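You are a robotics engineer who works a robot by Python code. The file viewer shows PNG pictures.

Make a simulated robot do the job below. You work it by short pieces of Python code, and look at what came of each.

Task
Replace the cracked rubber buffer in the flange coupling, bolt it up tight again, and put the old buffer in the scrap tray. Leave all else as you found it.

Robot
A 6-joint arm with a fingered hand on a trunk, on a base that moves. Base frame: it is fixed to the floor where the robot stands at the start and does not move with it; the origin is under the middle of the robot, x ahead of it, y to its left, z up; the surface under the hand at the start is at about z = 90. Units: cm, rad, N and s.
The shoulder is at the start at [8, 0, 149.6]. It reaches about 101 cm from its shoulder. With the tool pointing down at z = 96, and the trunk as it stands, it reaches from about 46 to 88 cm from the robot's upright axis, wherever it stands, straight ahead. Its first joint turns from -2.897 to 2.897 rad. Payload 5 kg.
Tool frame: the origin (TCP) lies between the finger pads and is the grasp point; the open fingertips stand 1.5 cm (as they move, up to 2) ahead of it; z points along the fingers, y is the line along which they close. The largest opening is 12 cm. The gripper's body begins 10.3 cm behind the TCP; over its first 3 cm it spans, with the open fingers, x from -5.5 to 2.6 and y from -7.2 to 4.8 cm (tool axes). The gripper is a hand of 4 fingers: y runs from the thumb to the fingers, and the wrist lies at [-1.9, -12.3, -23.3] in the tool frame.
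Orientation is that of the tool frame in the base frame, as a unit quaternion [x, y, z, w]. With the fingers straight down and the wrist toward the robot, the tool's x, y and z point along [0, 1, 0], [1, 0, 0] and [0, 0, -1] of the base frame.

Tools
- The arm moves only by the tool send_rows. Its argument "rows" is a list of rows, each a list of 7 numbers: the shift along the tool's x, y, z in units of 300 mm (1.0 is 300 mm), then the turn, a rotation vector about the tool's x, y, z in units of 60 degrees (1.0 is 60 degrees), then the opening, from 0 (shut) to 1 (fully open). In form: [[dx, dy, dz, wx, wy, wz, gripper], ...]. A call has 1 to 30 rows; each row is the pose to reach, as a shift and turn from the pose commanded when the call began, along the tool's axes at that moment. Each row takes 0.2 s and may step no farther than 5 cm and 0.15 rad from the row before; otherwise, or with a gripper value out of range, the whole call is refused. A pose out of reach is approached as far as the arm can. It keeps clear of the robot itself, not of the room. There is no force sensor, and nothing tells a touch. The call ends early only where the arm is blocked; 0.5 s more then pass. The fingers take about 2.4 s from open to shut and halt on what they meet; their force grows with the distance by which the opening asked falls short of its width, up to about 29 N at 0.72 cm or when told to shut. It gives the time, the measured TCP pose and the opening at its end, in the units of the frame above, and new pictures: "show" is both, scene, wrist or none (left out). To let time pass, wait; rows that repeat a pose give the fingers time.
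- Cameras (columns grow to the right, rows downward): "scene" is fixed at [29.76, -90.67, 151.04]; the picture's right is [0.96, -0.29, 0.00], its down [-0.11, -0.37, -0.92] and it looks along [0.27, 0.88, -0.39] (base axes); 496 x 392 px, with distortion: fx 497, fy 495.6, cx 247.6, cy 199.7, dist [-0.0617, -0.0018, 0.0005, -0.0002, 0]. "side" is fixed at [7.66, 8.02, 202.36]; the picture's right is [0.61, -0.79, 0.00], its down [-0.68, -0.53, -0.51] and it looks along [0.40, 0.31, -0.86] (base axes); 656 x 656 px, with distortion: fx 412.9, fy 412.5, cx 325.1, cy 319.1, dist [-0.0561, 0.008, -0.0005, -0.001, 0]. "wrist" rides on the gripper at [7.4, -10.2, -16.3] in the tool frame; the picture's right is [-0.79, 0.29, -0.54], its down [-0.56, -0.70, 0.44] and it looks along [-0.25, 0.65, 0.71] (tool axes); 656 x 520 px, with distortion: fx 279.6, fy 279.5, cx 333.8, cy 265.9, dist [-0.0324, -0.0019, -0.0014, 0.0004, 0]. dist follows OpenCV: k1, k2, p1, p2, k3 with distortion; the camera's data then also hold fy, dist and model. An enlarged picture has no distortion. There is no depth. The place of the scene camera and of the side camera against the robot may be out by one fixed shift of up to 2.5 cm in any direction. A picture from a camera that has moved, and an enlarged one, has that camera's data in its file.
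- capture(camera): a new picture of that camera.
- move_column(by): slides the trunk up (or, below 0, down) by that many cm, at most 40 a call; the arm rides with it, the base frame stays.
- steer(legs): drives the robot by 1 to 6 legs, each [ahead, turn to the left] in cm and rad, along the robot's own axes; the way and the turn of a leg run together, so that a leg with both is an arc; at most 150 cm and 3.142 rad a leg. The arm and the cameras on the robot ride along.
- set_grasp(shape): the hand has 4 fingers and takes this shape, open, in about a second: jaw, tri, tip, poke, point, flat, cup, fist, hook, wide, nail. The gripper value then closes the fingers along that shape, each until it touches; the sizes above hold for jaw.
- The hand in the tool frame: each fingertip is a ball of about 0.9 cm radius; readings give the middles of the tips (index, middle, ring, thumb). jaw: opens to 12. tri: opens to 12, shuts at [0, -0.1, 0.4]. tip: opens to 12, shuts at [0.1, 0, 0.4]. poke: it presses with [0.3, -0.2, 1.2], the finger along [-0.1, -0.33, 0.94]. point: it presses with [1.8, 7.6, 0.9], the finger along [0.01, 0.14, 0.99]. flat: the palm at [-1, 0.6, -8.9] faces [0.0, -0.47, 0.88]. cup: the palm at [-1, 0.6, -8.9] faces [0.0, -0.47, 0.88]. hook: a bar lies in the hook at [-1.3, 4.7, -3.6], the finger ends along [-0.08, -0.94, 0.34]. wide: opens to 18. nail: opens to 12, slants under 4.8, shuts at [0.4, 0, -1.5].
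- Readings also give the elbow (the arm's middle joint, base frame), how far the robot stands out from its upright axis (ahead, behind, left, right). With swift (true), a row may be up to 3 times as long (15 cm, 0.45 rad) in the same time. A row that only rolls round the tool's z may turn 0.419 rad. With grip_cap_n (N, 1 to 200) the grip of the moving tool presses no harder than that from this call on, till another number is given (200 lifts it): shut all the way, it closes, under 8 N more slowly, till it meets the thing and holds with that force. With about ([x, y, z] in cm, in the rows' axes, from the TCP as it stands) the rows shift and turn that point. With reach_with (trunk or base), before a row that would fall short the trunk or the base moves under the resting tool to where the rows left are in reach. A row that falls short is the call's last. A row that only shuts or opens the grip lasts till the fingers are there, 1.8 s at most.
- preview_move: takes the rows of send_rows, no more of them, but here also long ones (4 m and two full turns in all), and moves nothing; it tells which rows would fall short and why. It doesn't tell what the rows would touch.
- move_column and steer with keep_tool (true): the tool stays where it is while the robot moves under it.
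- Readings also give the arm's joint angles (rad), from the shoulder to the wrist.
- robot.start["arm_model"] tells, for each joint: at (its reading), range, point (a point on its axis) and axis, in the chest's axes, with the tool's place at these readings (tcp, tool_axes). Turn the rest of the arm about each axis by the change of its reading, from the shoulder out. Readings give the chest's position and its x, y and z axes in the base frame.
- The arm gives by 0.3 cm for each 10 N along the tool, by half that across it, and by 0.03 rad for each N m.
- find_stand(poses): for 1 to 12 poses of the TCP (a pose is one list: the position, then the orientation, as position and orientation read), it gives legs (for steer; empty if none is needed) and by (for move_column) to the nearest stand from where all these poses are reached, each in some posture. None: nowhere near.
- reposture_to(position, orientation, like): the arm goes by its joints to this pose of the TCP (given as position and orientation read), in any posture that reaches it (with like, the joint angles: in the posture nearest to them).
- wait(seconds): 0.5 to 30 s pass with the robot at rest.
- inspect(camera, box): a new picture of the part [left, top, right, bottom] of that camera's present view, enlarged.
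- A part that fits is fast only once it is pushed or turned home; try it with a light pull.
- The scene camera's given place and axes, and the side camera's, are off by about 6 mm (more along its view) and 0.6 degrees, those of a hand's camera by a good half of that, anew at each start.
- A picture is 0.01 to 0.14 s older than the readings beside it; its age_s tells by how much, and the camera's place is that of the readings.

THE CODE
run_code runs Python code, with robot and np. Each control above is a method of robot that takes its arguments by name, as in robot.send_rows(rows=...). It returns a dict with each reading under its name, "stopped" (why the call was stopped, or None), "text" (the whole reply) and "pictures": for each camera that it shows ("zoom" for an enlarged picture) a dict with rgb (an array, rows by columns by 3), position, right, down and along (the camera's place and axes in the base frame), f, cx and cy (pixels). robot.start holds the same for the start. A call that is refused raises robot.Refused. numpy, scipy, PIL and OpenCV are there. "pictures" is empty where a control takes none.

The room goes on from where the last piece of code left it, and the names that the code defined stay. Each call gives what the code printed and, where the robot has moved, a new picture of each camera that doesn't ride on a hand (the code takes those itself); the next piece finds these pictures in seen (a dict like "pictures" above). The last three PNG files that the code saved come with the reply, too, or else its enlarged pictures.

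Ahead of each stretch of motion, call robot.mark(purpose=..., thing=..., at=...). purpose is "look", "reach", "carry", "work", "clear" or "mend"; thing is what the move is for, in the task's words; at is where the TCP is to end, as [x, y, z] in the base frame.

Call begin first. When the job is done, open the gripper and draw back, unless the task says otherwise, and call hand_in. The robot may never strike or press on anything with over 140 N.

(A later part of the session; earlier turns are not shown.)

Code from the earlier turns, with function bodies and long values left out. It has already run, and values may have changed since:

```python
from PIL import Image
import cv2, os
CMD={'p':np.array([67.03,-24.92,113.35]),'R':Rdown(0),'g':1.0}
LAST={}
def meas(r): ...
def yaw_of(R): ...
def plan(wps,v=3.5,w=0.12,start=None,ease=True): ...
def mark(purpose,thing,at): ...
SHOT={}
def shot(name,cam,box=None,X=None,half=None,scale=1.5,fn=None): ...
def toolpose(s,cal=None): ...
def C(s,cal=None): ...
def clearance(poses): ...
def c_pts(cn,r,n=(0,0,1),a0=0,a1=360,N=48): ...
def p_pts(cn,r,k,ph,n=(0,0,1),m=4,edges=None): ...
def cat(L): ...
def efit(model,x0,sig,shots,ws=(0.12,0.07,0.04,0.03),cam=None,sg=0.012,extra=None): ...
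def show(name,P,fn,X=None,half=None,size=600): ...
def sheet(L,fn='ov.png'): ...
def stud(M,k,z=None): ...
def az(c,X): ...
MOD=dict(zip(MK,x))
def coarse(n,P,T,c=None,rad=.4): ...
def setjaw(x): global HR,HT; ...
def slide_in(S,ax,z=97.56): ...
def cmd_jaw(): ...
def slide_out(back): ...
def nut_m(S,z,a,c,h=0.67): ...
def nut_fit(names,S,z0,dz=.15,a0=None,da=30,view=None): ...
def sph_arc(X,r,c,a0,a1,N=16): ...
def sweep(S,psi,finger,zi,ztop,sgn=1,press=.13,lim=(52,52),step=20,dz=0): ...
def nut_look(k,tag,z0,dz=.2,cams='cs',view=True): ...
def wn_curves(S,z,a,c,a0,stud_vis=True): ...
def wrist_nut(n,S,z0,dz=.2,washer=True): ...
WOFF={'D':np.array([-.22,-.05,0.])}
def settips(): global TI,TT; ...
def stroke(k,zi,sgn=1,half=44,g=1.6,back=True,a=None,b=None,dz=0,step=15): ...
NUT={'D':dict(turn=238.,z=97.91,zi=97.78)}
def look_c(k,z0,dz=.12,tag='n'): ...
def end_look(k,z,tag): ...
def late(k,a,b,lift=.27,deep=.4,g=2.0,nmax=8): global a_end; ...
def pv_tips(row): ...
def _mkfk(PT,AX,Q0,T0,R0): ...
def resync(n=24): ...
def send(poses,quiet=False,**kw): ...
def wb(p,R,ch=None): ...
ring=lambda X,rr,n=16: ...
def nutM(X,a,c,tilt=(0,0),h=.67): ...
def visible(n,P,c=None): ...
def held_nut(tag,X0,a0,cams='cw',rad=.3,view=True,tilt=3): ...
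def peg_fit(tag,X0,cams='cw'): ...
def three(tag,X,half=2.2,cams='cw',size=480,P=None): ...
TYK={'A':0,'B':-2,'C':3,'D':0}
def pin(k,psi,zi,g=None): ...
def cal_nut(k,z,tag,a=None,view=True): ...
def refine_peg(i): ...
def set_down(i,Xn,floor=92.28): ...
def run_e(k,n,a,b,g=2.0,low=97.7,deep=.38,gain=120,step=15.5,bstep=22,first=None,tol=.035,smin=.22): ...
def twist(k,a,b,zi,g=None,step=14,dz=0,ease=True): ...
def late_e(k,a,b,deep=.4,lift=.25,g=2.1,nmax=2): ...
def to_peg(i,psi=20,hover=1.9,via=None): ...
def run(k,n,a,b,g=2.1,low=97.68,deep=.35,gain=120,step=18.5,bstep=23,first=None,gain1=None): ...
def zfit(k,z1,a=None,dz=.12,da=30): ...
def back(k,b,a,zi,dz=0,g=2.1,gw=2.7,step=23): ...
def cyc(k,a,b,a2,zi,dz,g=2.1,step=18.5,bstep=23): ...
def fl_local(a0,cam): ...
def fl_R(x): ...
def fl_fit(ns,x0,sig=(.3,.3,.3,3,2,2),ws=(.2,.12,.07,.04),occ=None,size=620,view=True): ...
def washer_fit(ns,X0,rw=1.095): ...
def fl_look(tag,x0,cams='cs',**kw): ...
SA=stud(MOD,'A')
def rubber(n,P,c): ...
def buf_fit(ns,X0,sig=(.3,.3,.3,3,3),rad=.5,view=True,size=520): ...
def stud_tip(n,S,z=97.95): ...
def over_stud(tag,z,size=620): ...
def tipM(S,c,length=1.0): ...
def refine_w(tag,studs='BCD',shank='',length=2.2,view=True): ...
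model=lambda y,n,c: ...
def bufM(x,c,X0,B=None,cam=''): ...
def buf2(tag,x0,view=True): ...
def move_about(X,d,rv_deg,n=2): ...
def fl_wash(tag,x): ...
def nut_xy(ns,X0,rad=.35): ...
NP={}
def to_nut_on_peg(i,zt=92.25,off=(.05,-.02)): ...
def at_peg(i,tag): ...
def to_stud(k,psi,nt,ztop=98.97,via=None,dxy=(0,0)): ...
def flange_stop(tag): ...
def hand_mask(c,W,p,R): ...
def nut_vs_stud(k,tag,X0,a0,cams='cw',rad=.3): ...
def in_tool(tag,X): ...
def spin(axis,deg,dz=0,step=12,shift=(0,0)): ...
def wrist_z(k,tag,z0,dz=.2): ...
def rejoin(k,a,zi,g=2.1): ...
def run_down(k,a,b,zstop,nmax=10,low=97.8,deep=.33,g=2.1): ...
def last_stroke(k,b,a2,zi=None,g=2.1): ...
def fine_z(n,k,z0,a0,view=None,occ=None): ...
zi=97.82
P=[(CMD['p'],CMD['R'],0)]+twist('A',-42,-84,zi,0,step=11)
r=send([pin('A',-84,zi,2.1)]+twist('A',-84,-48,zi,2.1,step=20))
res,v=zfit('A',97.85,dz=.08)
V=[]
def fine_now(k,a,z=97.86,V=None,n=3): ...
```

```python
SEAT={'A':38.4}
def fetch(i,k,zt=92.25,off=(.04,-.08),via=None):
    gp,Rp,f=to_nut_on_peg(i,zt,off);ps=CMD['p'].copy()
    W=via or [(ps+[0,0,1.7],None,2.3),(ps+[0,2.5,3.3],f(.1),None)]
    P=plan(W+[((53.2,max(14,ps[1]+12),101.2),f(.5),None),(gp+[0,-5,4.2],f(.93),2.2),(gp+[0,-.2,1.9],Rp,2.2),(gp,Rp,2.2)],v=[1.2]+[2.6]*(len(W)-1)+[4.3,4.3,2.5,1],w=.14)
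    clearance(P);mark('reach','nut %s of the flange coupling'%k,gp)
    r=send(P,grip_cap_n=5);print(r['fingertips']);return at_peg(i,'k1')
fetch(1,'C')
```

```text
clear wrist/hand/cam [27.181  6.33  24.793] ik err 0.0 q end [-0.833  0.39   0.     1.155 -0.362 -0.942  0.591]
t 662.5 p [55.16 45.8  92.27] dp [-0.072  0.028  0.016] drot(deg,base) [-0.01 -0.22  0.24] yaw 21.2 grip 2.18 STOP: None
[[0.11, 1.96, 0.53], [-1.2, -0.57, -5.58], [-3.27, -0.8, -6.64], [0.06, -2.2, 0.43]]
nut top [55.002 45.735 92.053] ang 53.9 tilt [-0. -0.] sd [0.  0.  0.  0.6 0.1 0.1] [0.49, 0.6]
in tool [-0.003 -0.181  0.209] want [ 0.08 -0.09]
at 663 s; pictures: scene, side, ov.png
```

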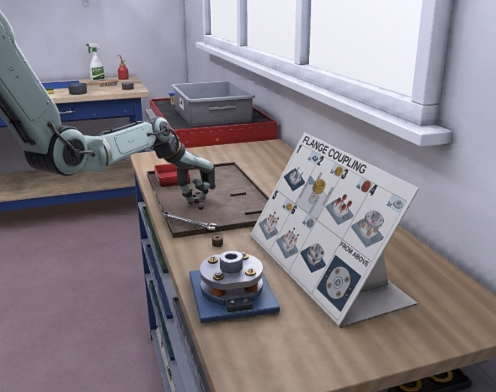

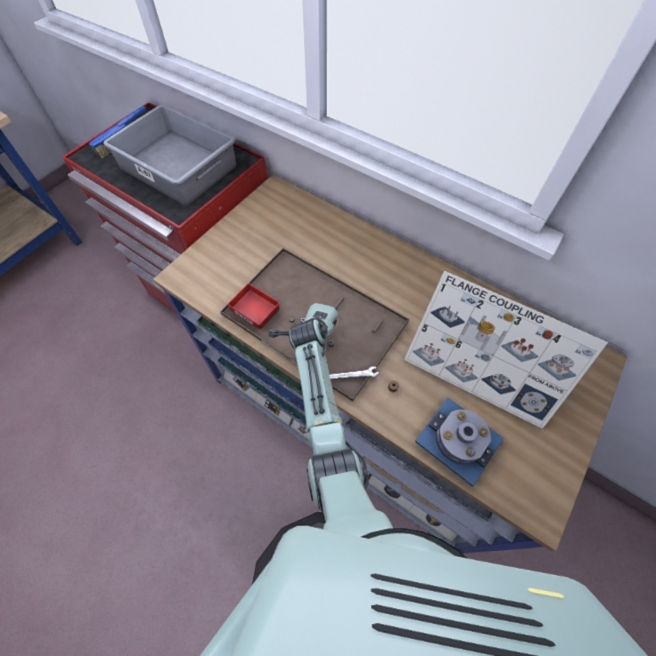

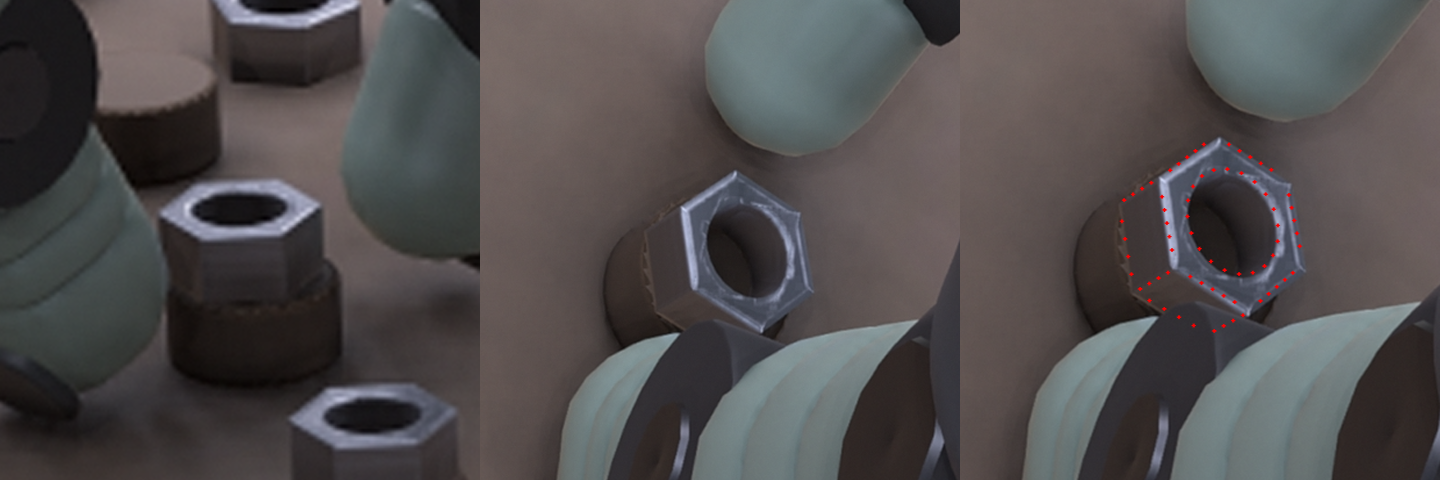

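```python
def pick_nut(k,it,X0,a0):
    mark('reach','nut %s of the flange coupling'%k,CMD['p'])
    ps=CMD['p']+CMD['R']@np.array([it[0]-.09,(it[1]+.12)*.5,0]);R_=CMD['R']
    r=send([(ps,R_,1.7/12),(ps,R_,0)],grip_cap_n=5,quiet=True)
    mark('carry','nut %s of the flange coupling'%k,ps+[0,0,1.2])
    r=send([(ps+[0,0,z],R_,0) for z in(.15,.5,1.2)]);print(r['fingertips'])
    three('k3',X0+[0,0,.8]);p,R=meas(r)
    Xn,an,tl,V=held_nut('k3',p+R@[.09,-.12,.15],a0,view=False,tilt=6);nt=R.T@(Xn-p);print('in tool',nt.round(3),'angle against the pinch %.1f'%(an-30-yaw_of(R)));sheet(V)
    return nt,an-yaw_of(R)
NT,AO=pick_nut('C',[-.003,-.181],NP[1][0],52)
```

```text
t 664.9 p [55.14 45.84 93.39] dp [-0.097  0.166 -0.063] drot(deg,base) [-0.01 -0.22  0.24] yaw 21.2 grip 0.96 STOP: None
[[0.2, 1.18, 0.46], [-1.1, -0.31, -6.71], [-3.24, -0.68, -7.6], [0.07, -1.45, 0.48]]
nut top [54.933 45.848 93.227] ang 55.6 tilt [-1.8  0.4] sd [0.   0.   0.   0.79 0.42 0.5 ] [0.43, 0.51]
in tool [ 0.082 -0.198  0.154] angle against the pinch 4.4
at 665 s; pictures: scene, side, ov.png
```

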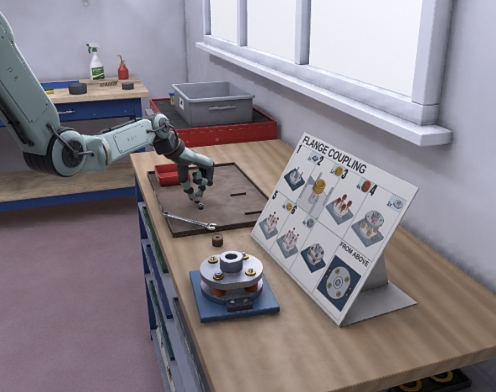

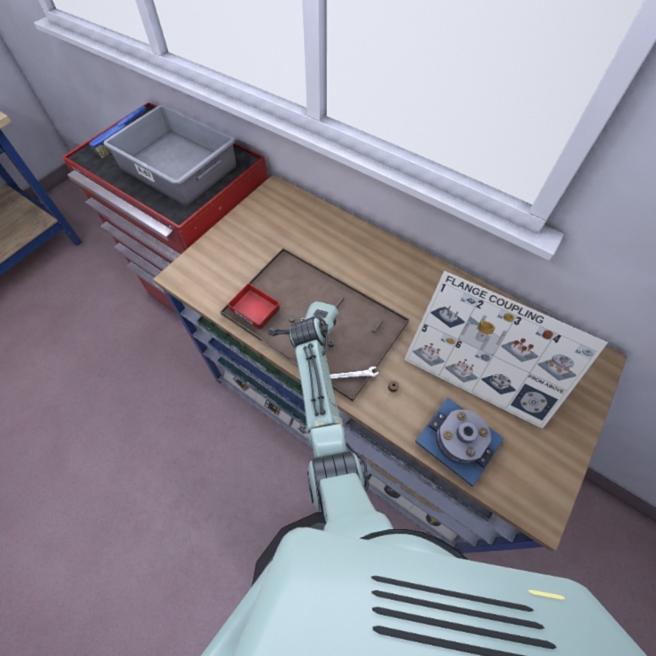

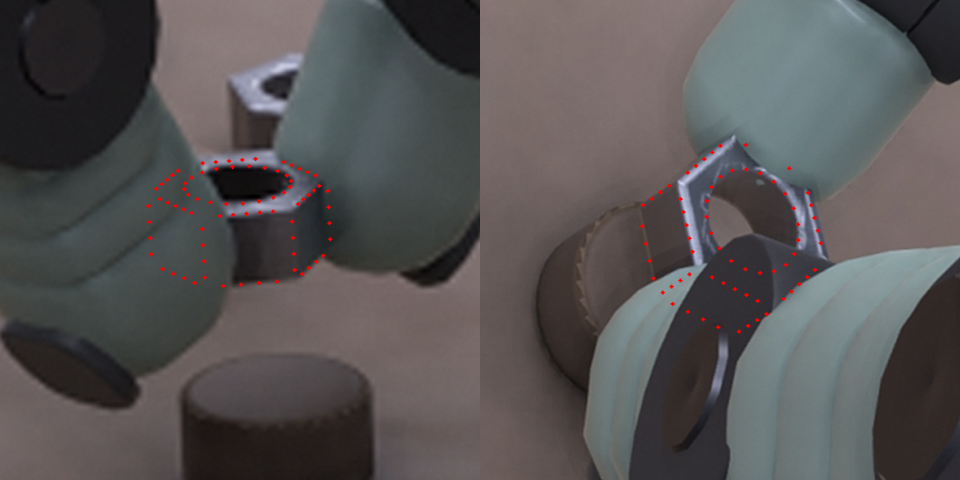

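```python
SC=stud(MOD,'C');TYK['C']=0
P=to_stud('C',-32,NT,ztop=98.9);TYK['C']=3;print(len(P))
mark('carry','nut C of the flange coupling',P[-1][0]);r=send(P);print(r['fingertips'])
BARE='BCD'
X,an,tl,bot=nut_vs_stud('C','m1',np.r_[SC[:2],98.95],(-32+AO)%60)
```

```text
clear wrist/hand/cam [27.721  5.388 21.46 ] ik err 0.0 q end [-0.12  -0.021  0.     1.901 -0.424 -1.331  0.664]
17
t 668.6 p [56.5  -0.99 99.08] dp [-0.039 -0.014  0.017] drot(deg,base) [ 0.03 -0.04  0.05] yaw -31.9 grip 0.95 STOP: None
[[0.2, 1.18, 0.46], [-1.1, -0.31, -6.71], [-3.32, -0.63, -7.6], [0.07, -1.45, 0.48]]
stop [ 0.179 -0.088 -0.136 -0.003  0.004  0.   ] sd [0.004 0.008 0.018 0.002 0.002 0.001] 0.85 72 real-cmd [ 0.14  -0.103 -0.119]
nut top [56.492 -0.748 98.962] ang 0.8 tilt [-1.3 -0.3] sd [0.   0.   0.   0.82 0.31 0.42] [0.67, 0.4]
nut foot - stud tip [0.075 0.021 0.343]
at 669 s; pictures: scene, side, ov.png
```

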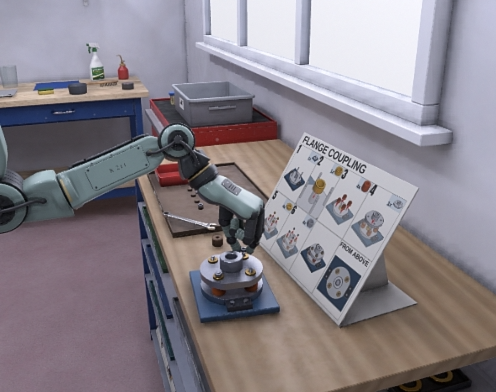

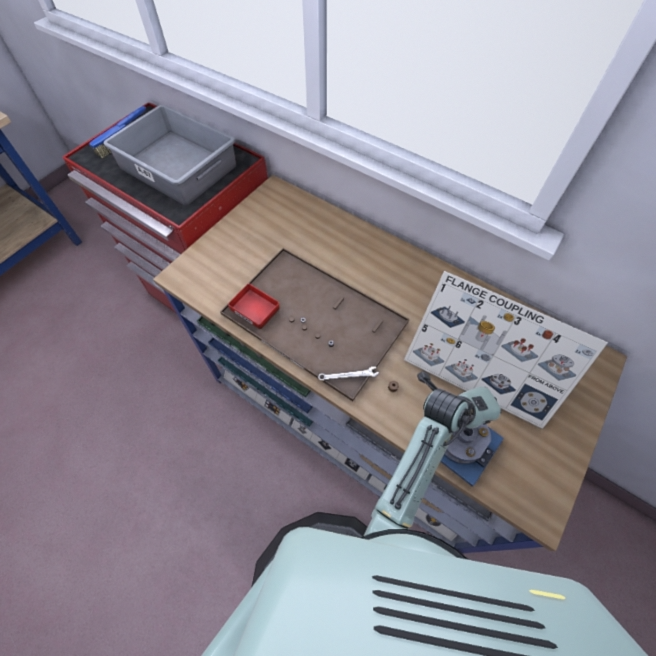

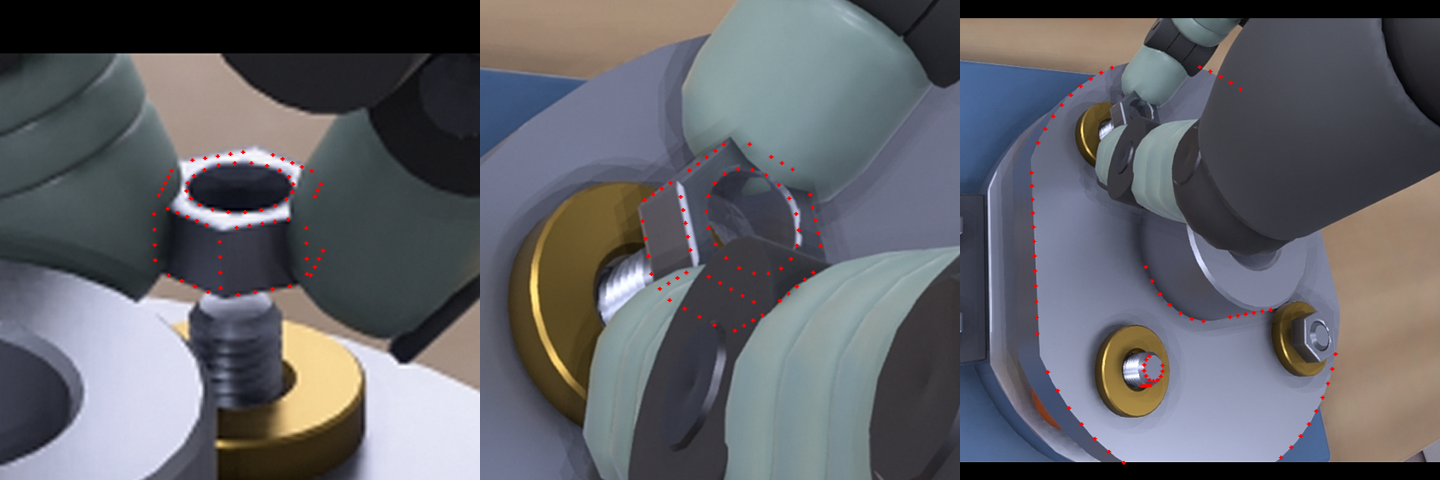

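```python
def onto(k,bot,an,dxy=None,push=.36):
    S=stud(MOD,k);ps=CMD['p'].copy();d=S-bot
    if dxy is not None: d[:2]=dxy
    mark('carry','nut %s of the flange coupling'%k,ps+d-[0,0,push])
    r=send([(ps+d+[0,0,z],CMD['R'],0) for z in(.1,-.1,-push)]);print(r['fingertips'])
X0=np.r_[SC[:2],98.43];onto('C',bot,an,(-.055,-.01))
X,an,tl,bot=nut_vs_stud('C','m3',X0,an,rad=.2)
```

```text
t 669.5 p [56.47 -0.96 98.38] dp [-0.014  0.026  0.02 ] drot(deg,base) [ 0.09 -0.14  0.06] yaw -31.9 grip 1.04 STOP: None
[[0.2, 1.18, 0.46], [-1.1, -0.31, -6.71], [-3.32, -0.63, -7.6], [-0.02, -1.56, 0.29]]
stop [ 0.112 -0.126 -0.154 -0.002  0.005 -0.002] sd [0.003 0.008 0.018 0.002 0.001 0.001] 0.79 73 real-cmd [ 0.098 -0.1   -0.133]
nut top [56.429 -0.772 98.299] ang 2.9 tilt [-0.8  0.8] sd [0.   0.   0.   0.41 0.31 0.4 ] [0.63, 0.42]
nut foot - stud tip [-0.002  0.003 -0.32 ]
at 669 s; pictures: scene, side, ov.png
```

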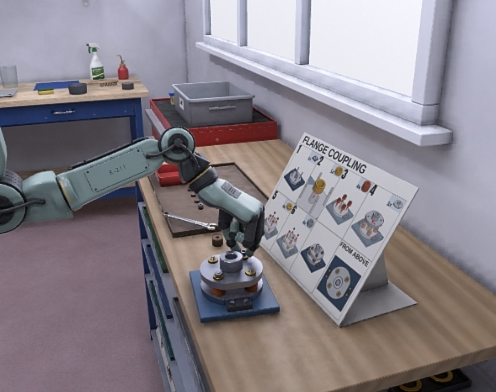

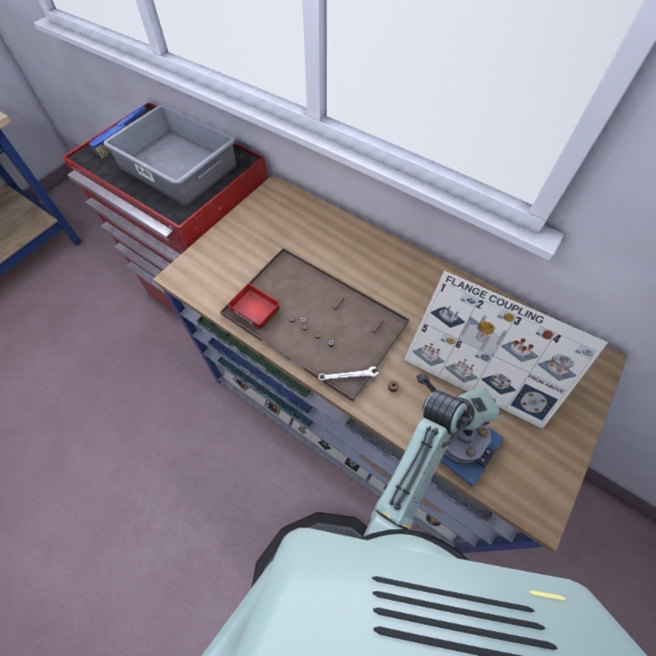

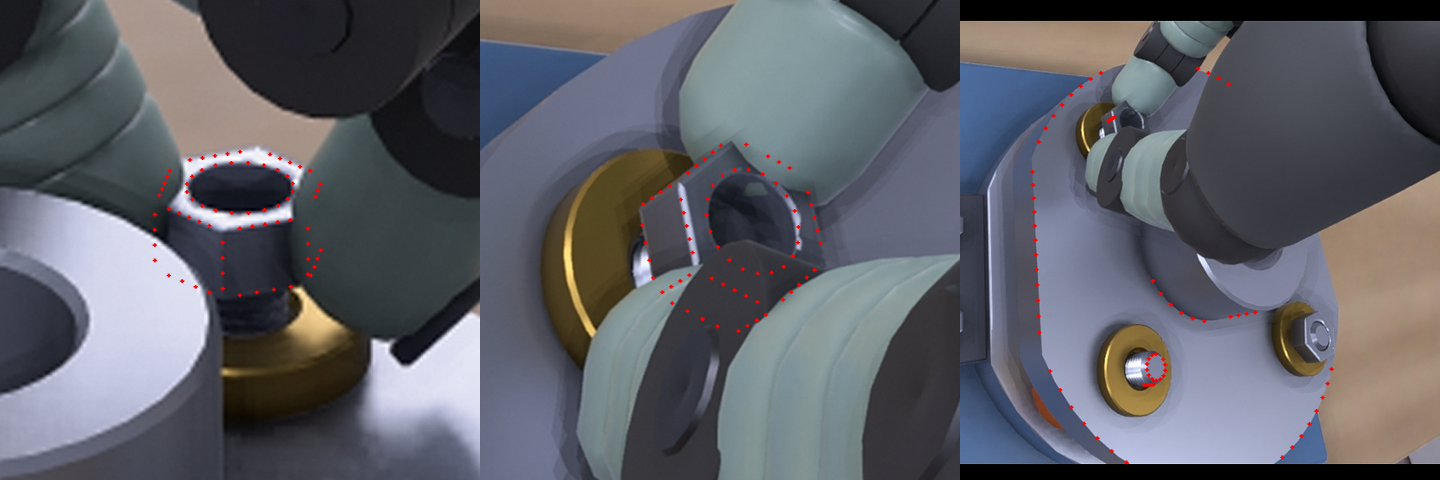

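```python
print(LAST['r']['time_s'],CMD['p'],yaw_of(CMD['R']))
TH0={'A':41.2,'C':2.9}
nt=in_tool('m3',X);AXC=CMD['p']+CMD['R']@nt;print(nt,AXC-SC)
P=spin(AXC,-66,dz=0,step=12)
zs=np.interp(np.arange(1,len(P)+1)/len(P),[0,.55,1],[0,-.04,.2]);P=[(p+[0,0,z],R,g) for (p,R,g),z in zip(P,zs)]
mark('work','nut C of the flange coupling',P[-1][0]);r=send(P,grip_cap_n=8);print(r['fingertips'])
BARE='BD';res,V=wrist_z('C','m5',98.35,.25);sheet(V)
```

```text
669.5 [56.484 -0.986 98.36 ] -31.99999999999999
[ 0.184 -0.293 -0.085] [-0.091  0.112  0.483]
t 671.3 p [56.16 -0.94 98.38] dp [ 0.053  0.001 -0.18 ] drot(deg,base) [-0.27 -0.16 -0.26] yaw -98.3 grip 1.04 STOP: None
[[0.25, 1.09, 0.34], [-1.12, -0.26, -6.86], [-3.42, -0.63, -7.81], [0.13, -1.6, 0.27]]
stop [-0.04  -0.279 -0.167  0.002  0.003  0.008] sd [0.011 0.032 0.043 0.002 0.002 0.002] 0.77 50 real-cmd [ 0.013 -0.278 -0.346]
wrist fit (98.358, 1.5, 0.3)
at 671 s; pictures: scene, side, ov.png
```

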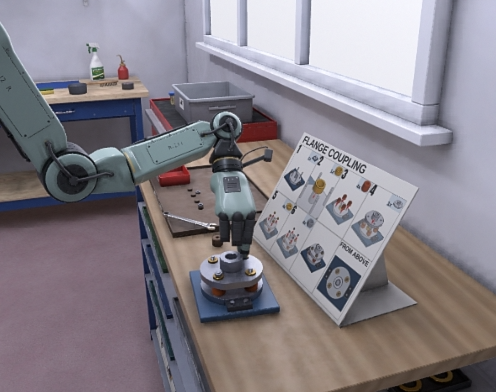

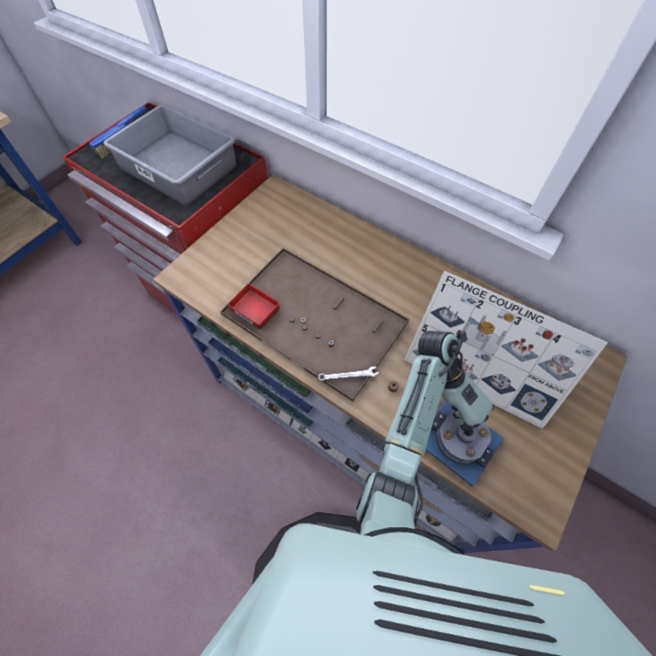

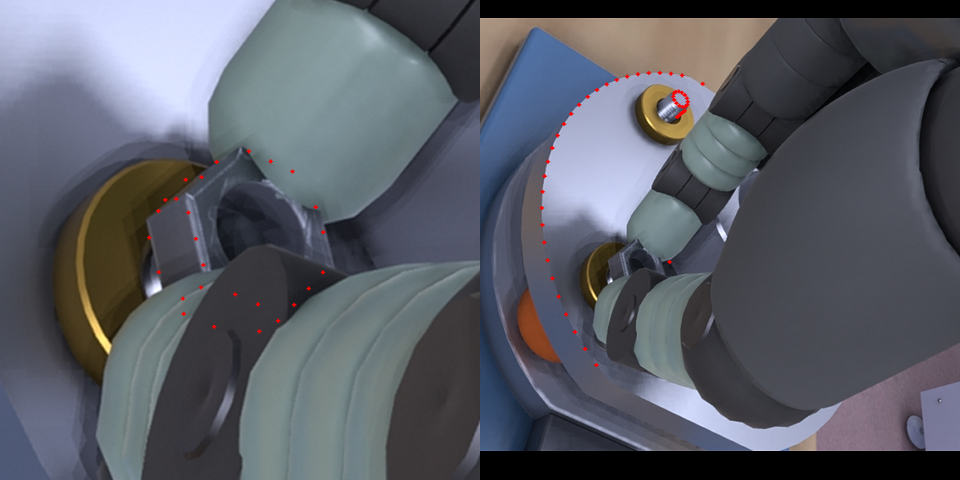

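```python
NUT['C']=dict(z=98.29,zi=97.97,turn=0.)
def rejoin(k,a,zi,g=2.1):
    y=yaw_of(CMD['R']);s=np.sign(a-y)
    return [(CMD['p'],CMD['R'],g/12),pin(k,y+6*s,zi,g)]+twist(k,y+6*s,a,zi,g,step=23)
P=rejoin('C',4,97.97);mark('work','nut C of the flange coupling',P[-1][0]);r=send(P,grip_cap_n=10)
res,v=zfit('C',98.29);print(res,r['fingertips'][0],r['fingertips'][3]);sheet([v])
if res[2]>.3 and res[0]<98.315:
    NUT['C']['z']=res[0];run_down('C',4,-104,98.05,low=97.8,deep=.3)
```

```text
t 674.4 p [56.54 -0.82 98.57] dp [0.039 0.08  0.211] drot(deg,base) [-0.16 -0.21  0.27] yaw 4.2 grip 1.98 STOP: None
(98.286, 58.5, 0.77) [0.14, 1.94, 0.51] [0.18, -1.87, 0.31]
t 680.0 fit (98.242, 55.5, 0.78) dz -0.044 dp [-0.01 -0.01  0.23] [0.18, 2.01, 0.52] [0.18, -1.87, 0.31]
t 686.4 fit (98.199, 54.0, 0.78) dz -0.043 dp [-0.    0.03  0.28] [0.21, 1.94, 0.54] [0.21, -2.04, 0.24]
t 691.7 fit (98.158, 57.0, 0.76) dz -0.041 dp [-0.02  0.26  0.  ] [0.24, 2.03, 0.46] [0.18, -1.94, 0.41]
t 697.3 fit (98.134, 54.0, 0.77) dz -0.024 dp [-0.04  0.24  0.07] [0.24, 2.03, 0.46] [0.27, -2.05, 0.26]
t 703.1 fit (98.092, 58.5, 0.77) dz -0.042 dp [0.02 0.21 0.08] [0.14, 1.85, 0.45] [0.27, -2.05, 0.26]
t 708.6 fit (98.052, 54.0, 0.74) dz -0.040 dp [-0.09  0.09  0.19] [0.23, 1.97, 0.5] [0.2, -1.86, 0.31]
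t 714.4 fit (98.014, 0.0, 0.71) dz -0.038 dp [-0.    0.08  0.24] [0.23, 1.97, 0.5] [0.19, -1.99, 0.4]
at 714 s; pictures: scene, side, ov.png
```

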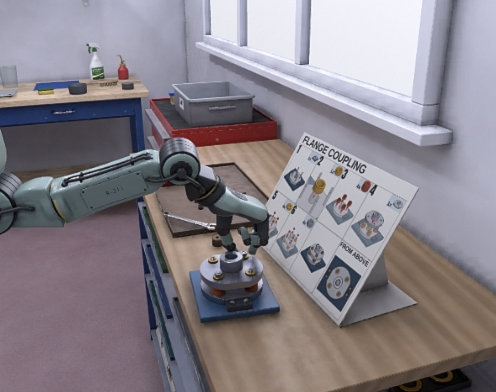

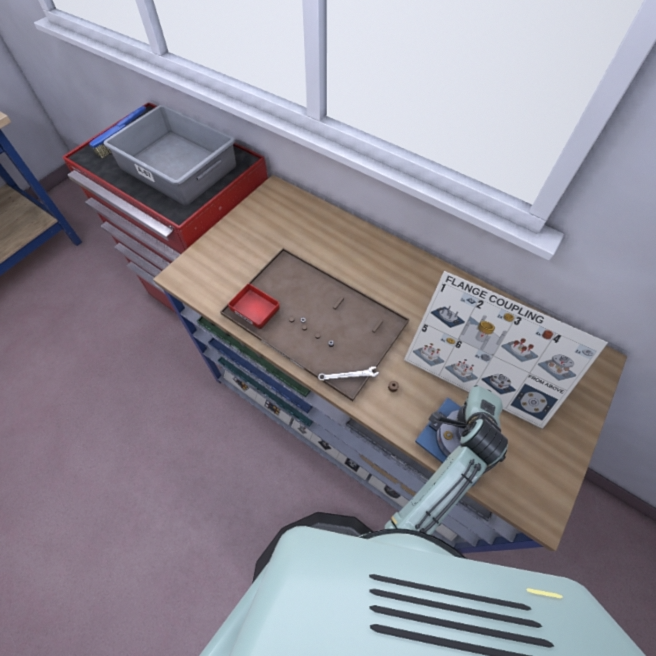

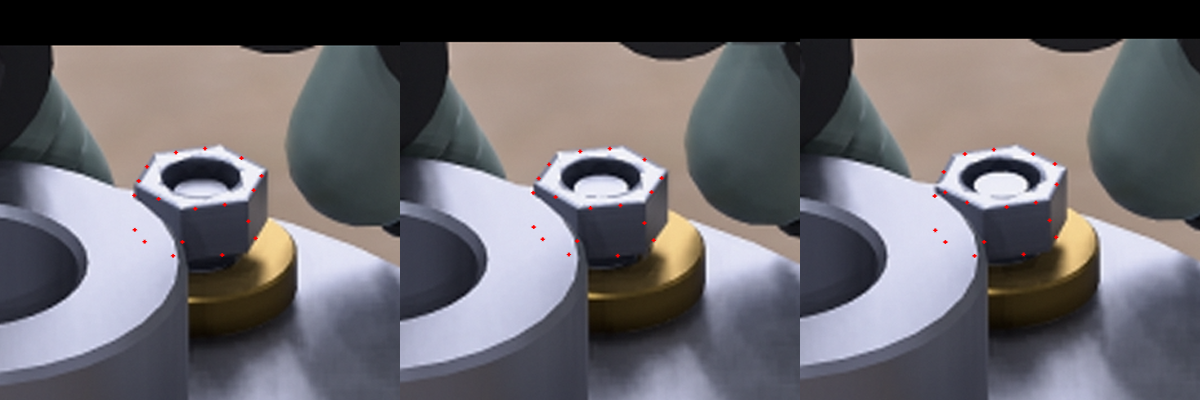

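```python
run_down('C',3,-104,97.87,low=97.82,deep=.3,nmax=5)
```

```text
t 720.1 fit (97.979, 58.5, 0.67) dz -0.035 dp [0.01 0.12 0.17] [0.08, 2.04, 0.44] [0.07, -1.85, 0.28]
t 725.4 fit (97.949, 54.0, 0.67) dz -0.030 dp [-0.04  0.09  0.24] [0.11, 1.96, 0.44] [0.2, -1.99, 0.43]
t 730.9 fit (97.931, 58.5, 0.67) dz -0.018 dp [-0.06  0.15  0.13] [0.3, 2.01, 0.47] [0.17, -1.94, 0.39]
t 736.3 fit (97.891, 1.5, 0.64) dz -0.040 dp [-0.01  0.2   0.17] [0.06, 2.01, 0.5] [0.06, -2.01, 0.37]
t 741.8 fit (97.854, 13.5, 0.66) dz -0.037 dp [-0.13  0.04  0.17] [0.16, 1.92, 0.53] [0.09, -1.89, 0.3]
at 742 s; pictures: scene, side, ov.png
```

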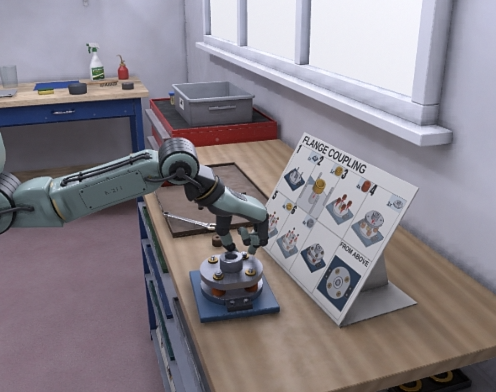

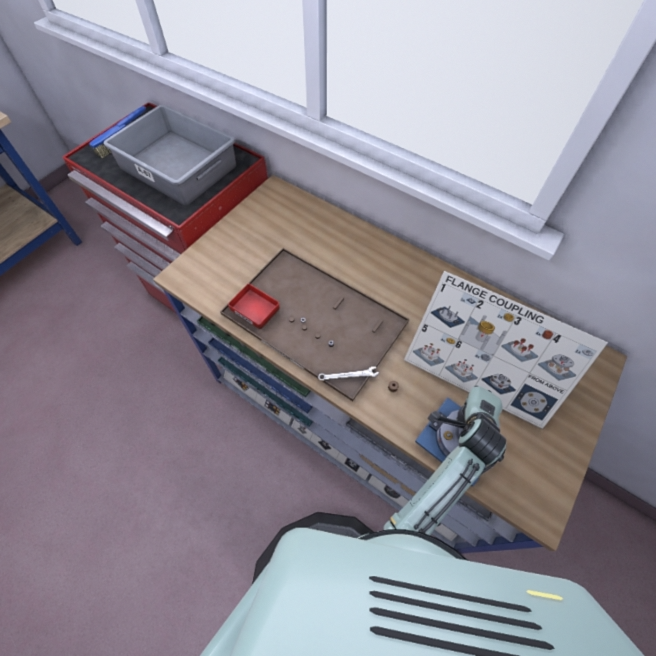

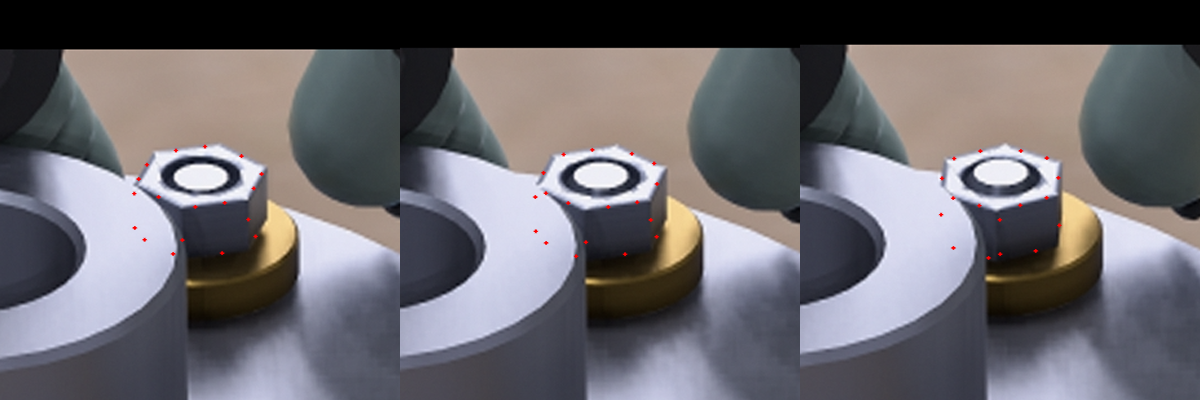

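```python
run_down('C',3,-104,97.0,low=97.82,deep=.3,nmax=1)
def snug(k,b,a2,zi=97.82,g=2.1,step=12):
    a0=round(yaw_of(CMD['R']),1)
    P=[(CMD['p'],CMD['R'],0)]+twist(k,a0,b,NUT[k]['zi'],0,step=step,dz=zi-NUT[k]['zi']);NUT[k]['zi']=zi
    mark('work','nut %s of the flange coupling'%k,P[-1][0])
    r=send(P);print(r['fingertips'][0],r['fingertips'][3])
    r=send([pin(k,b,zi,g)]+twist(k,b,a2,zi,g,step=20))
    res,v=zfit(k,97.84,dz=.08);print(res);V=[]
    z,a=fine_now(k,res[1],V=V);sheet([cv2.resize(v,(380,380)),V[-1]]);return z,a
print(NUT['C'])
```

```text
t 747.2 fit (97.831, 54.0, 0.59) dz -0.023 dp [-0.13  0.08  0.15] [0.12, 1.93, 0.43] [0.13, -2.03, 0.32]
{'z': 97.831, 'zi': 97.82, 'turn': 0.0, 'a': 54.0}
at 747 s; pictures: scene, side, ov.png
```

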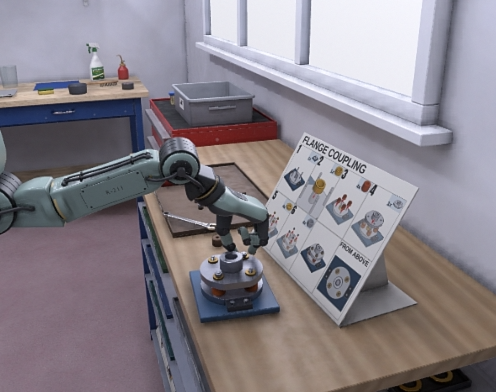

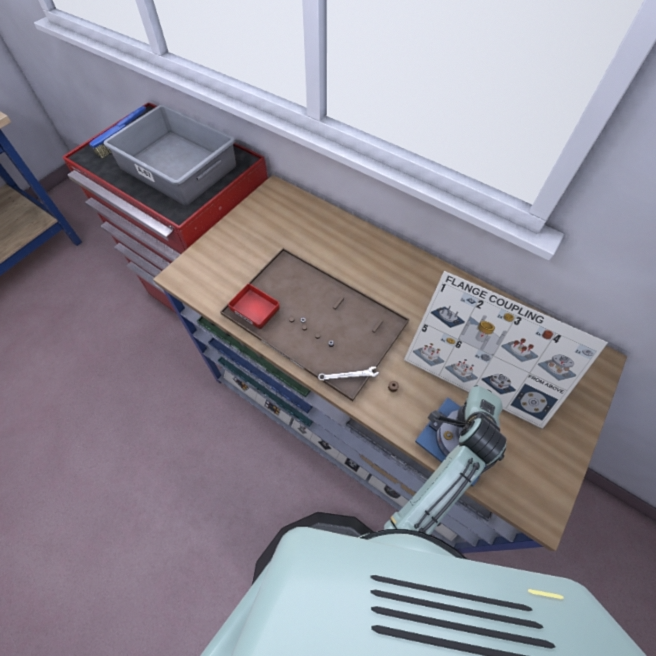

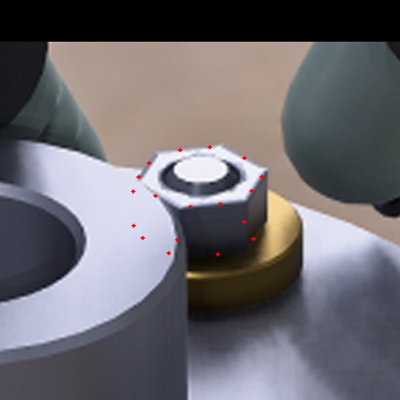

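```python
z,a=snug('C',-60,-48)
```

```text
t 750.5 p [56.45 -1.02 98.57] dp [ 0.08  -0.102  0.361] drot(deg,base) [-0.15 -0.64  0.11] yaw -60.0 grip 0.46 STOP: None
[0.28, 0.38, 0.33] [0.12, -0.66, 0.22]
t 752.1 p [56.48 -0.82 98.21] dp [0.085 0.106 0.001] drot(deg,base) [ 0.03 -0.08 -0.06] yaw -48.2 grip 1.91 STOP: None
(97.822, 9.0, 0.65)
C fine [97.861 97.86  97.859] angle [6.6 6.7 7. ] turn above old tight 20
at 752 s; pictures: scene, side, ov.png
```

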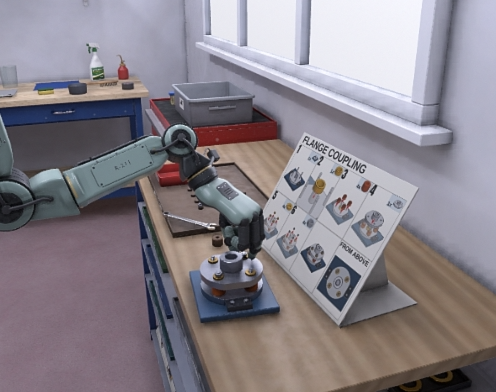

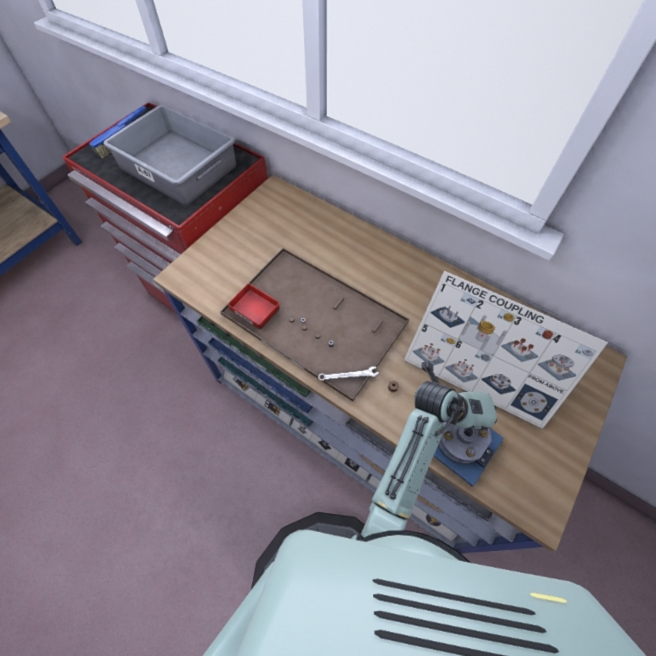

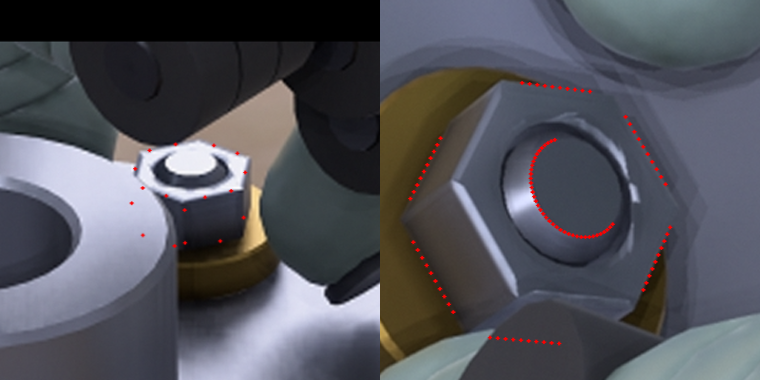

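```python
mark('work','nut C of the flange coupling',pin('C',-25,97.75)[0])
send(twist('C',-48,-26,97.82,2.1,step=12,dz=-.07),quiet=True);NUT['C']['zi']=97.75
z,a=snug('C',-64,-50,zi=97.75,step=10)
```

```text
t 755.1 p [56.27 -0.92 98.48] dp [-0.093 -0.006  0.341] drot(deg,base) [-0.21 -0.47  0.21] yaw -63.9 grip 0.36 STOP: None
[0.25, 0.62, 0.29] [-0.18, -0.54, 0.19]
t 756.8 p [56.46 -0.79 98.12] dp [ 0.069  0.135 -0.019] drot(deg,base) [ 0.03  0.13 -0.27] yaw -50.4 grip 2.28 STOP: None
(97.804, 51.0, 0.63)
C fine [97.853 97.855 97.847] angle [49.3 49.3 49.4] turn above old tight -3
at 757 s; pictures: scene, side, ov.png
```

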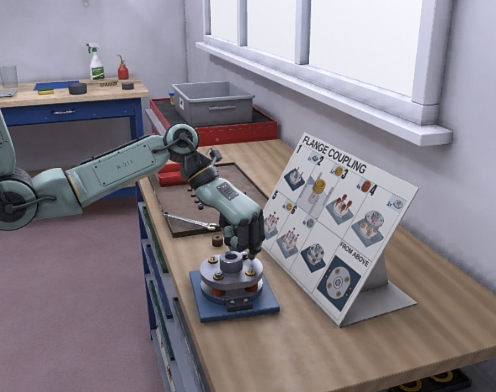

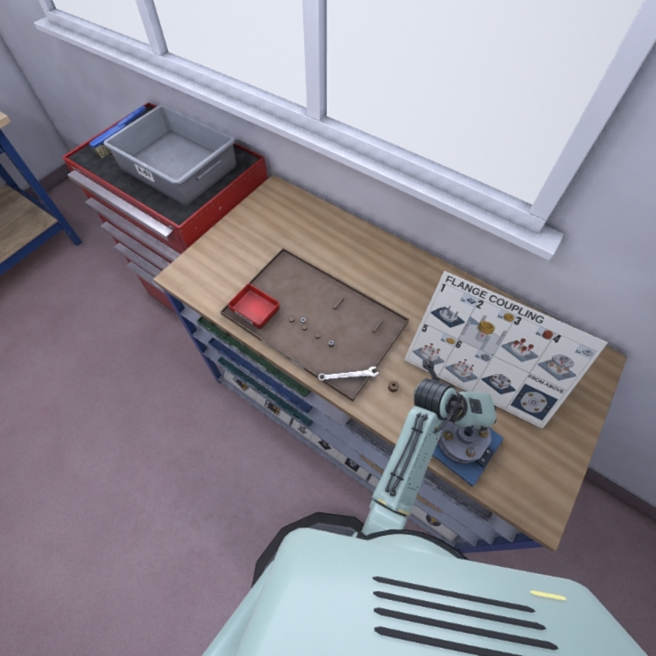

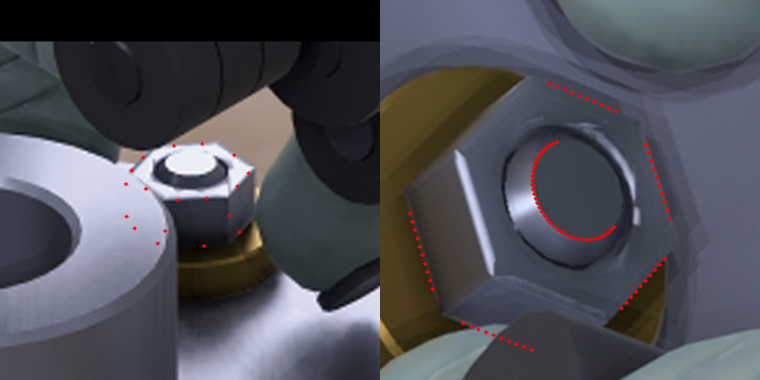

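```python
SEAT['C']=49.3
NP[0]=(np.array([55.30,40.87,92.0]),51.6)
it=fetch(0,'D',off=(.0,-.15))
```

```text
clear wrist/hand/cam [24.844  6.097 18.438] ik err 0.0 q end [-0.758  0.289  0.     1.307 -0.292 -0.963  0.47 ]
t 760.6 p [55.47 40.82 92.24] dp [ 0.057  0.141 -0.014] drot(deg,base) [ 0.04 -0.13  0.  ] yaw 21.6 grip 2.43 STOP: None
[[0.07, 1.98, 0.55], [-1.14, -0.43, -5.59], [-3.22, -0.78, -6.64], [0.02, -2.25, 0.3]]
nut top [55.267 40.717 92.095] ang 52.1 tilt [0. 0.] sd [0.   0.   0.   0.66 0.1  0.1 ] [0.81, 0.63]
in tool [-0.021 -0.233  0.135] want [ 0.08 -0.09]
at 761 s; pictures: scene, side, ov.png
```

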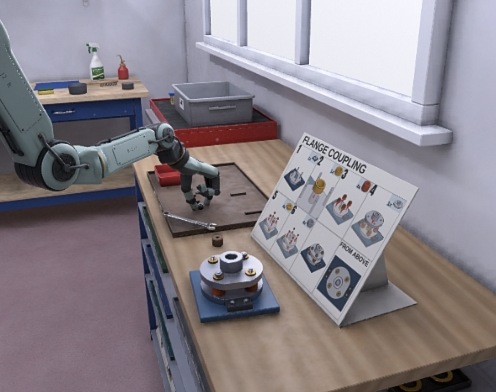

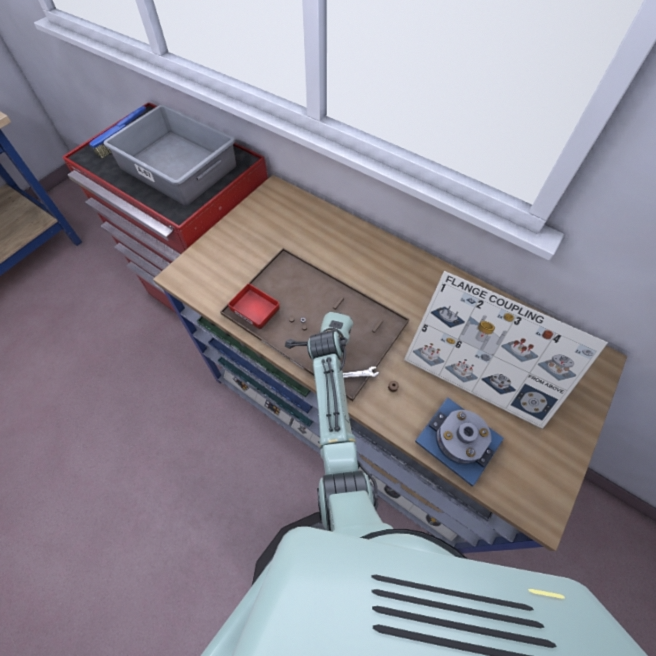

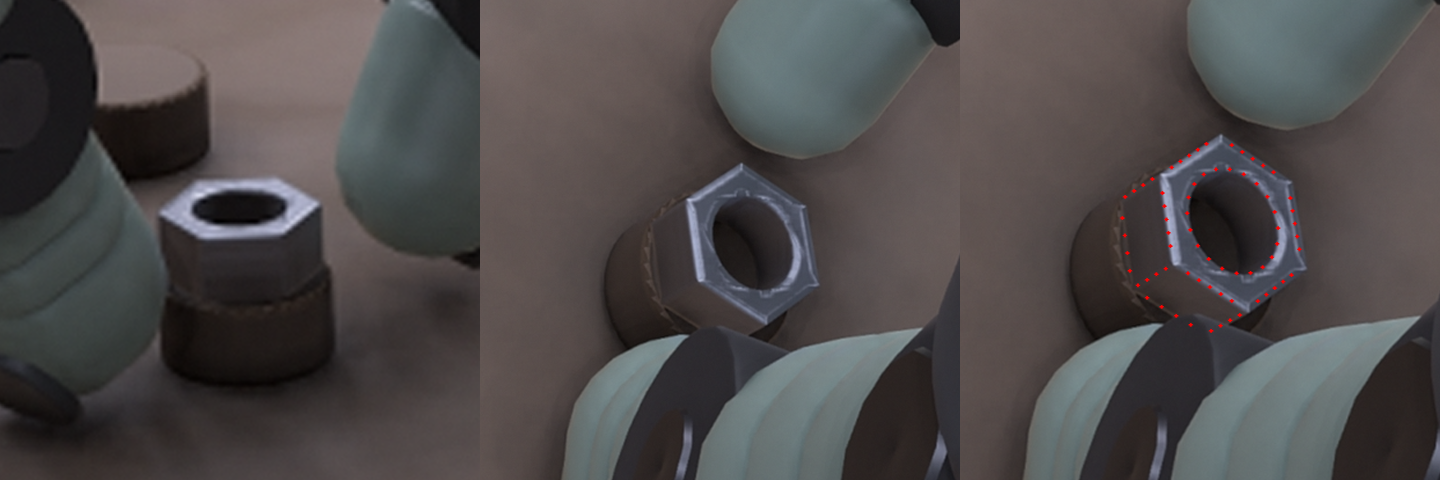

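```python
NT,AO=pick_nut('D',it,NP[0][0],52);os.rename('ov.png','pk.png')
r=LAST['r'];sep=r['fingertips'][0][1]-r['fingertips'][3][1]
SD_=stud(MOD,'D')
if sep>2.5 and NT[2]<.3 and abs(NT[0]-.09)<.13:
    WOFF['D']=np.array([-.1,-.03,0])
    P=to_stud('D',84,NT,ztop=98.92);print(len(P))
    mark('carry','nut D of the flange coupling',P[-1][0]);r=send(P);print(r['fingertips'])
    BARE='BD'
    X,an,tl,bot=nut_vs_stud('D','m1',np.r_[SD_[:2],98.95],(84+AO)%60,cams='sw')
```

```text
t 763.0 p [55.41 40.71 93.44] dp [ 0.008  0.156 -0.011] drot(deg,base) [ 0.04 -0.13  0.1 ] yaw 21.7 grip 1.52 STOP: None
[[0.22, 1.36, 0.43], [-1.13, -0.22, -6.71], [-3.28, -0.61, -7.63], [-0.03, -1.51, 0.36]]
nut top [55.25  40.751 93.277] ang 49.1 tilt [-3.  -0.6] sd [0.01 0.   0.   0.71 0.47 0.55] [0.46, 0.4]
in tool [ 0.097 -0.141  0.157] angle against the pinch -2.6
clear wrist/hand/cam [25.109  7.146 30.865] ik err 0.0 q end [ 0.311  0.176  0.     1.663  0.72  -1.907 -1.553]
16
t 766.5 p [49.9  -0.26 99.23] dp [-0.092 -0.032  0.147] drot(deg,base) [-0.2   0.03  0.03] yaw 84.0 grip 1.52 STOP: None
[[0.22, 1.36, 0.43], [-1.13, -0.22, -6.71], [-3.28, -0.61, -7.63], [-0.03, -1.51, 0.36]]
stop [-0.147  0.079 -0.037  0.003  0.011 -0.002] sd [0.005 0.007 0.012 0.002 0.001 0.001] 0.8 95 real-cmd [-0.239  0.047  0.11 ]
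nut top [49.562 -0.235 99.202] ang 53.8 tilt [2.  3.7] sd [0.   0.   0.01 0.65 0.76 0.6 ] [0.38, 0.42]
nut foot - stud tip [-0.263  0.169  0.586]
at 767 s; pictures: scene, side, pk.png, ov.png
```

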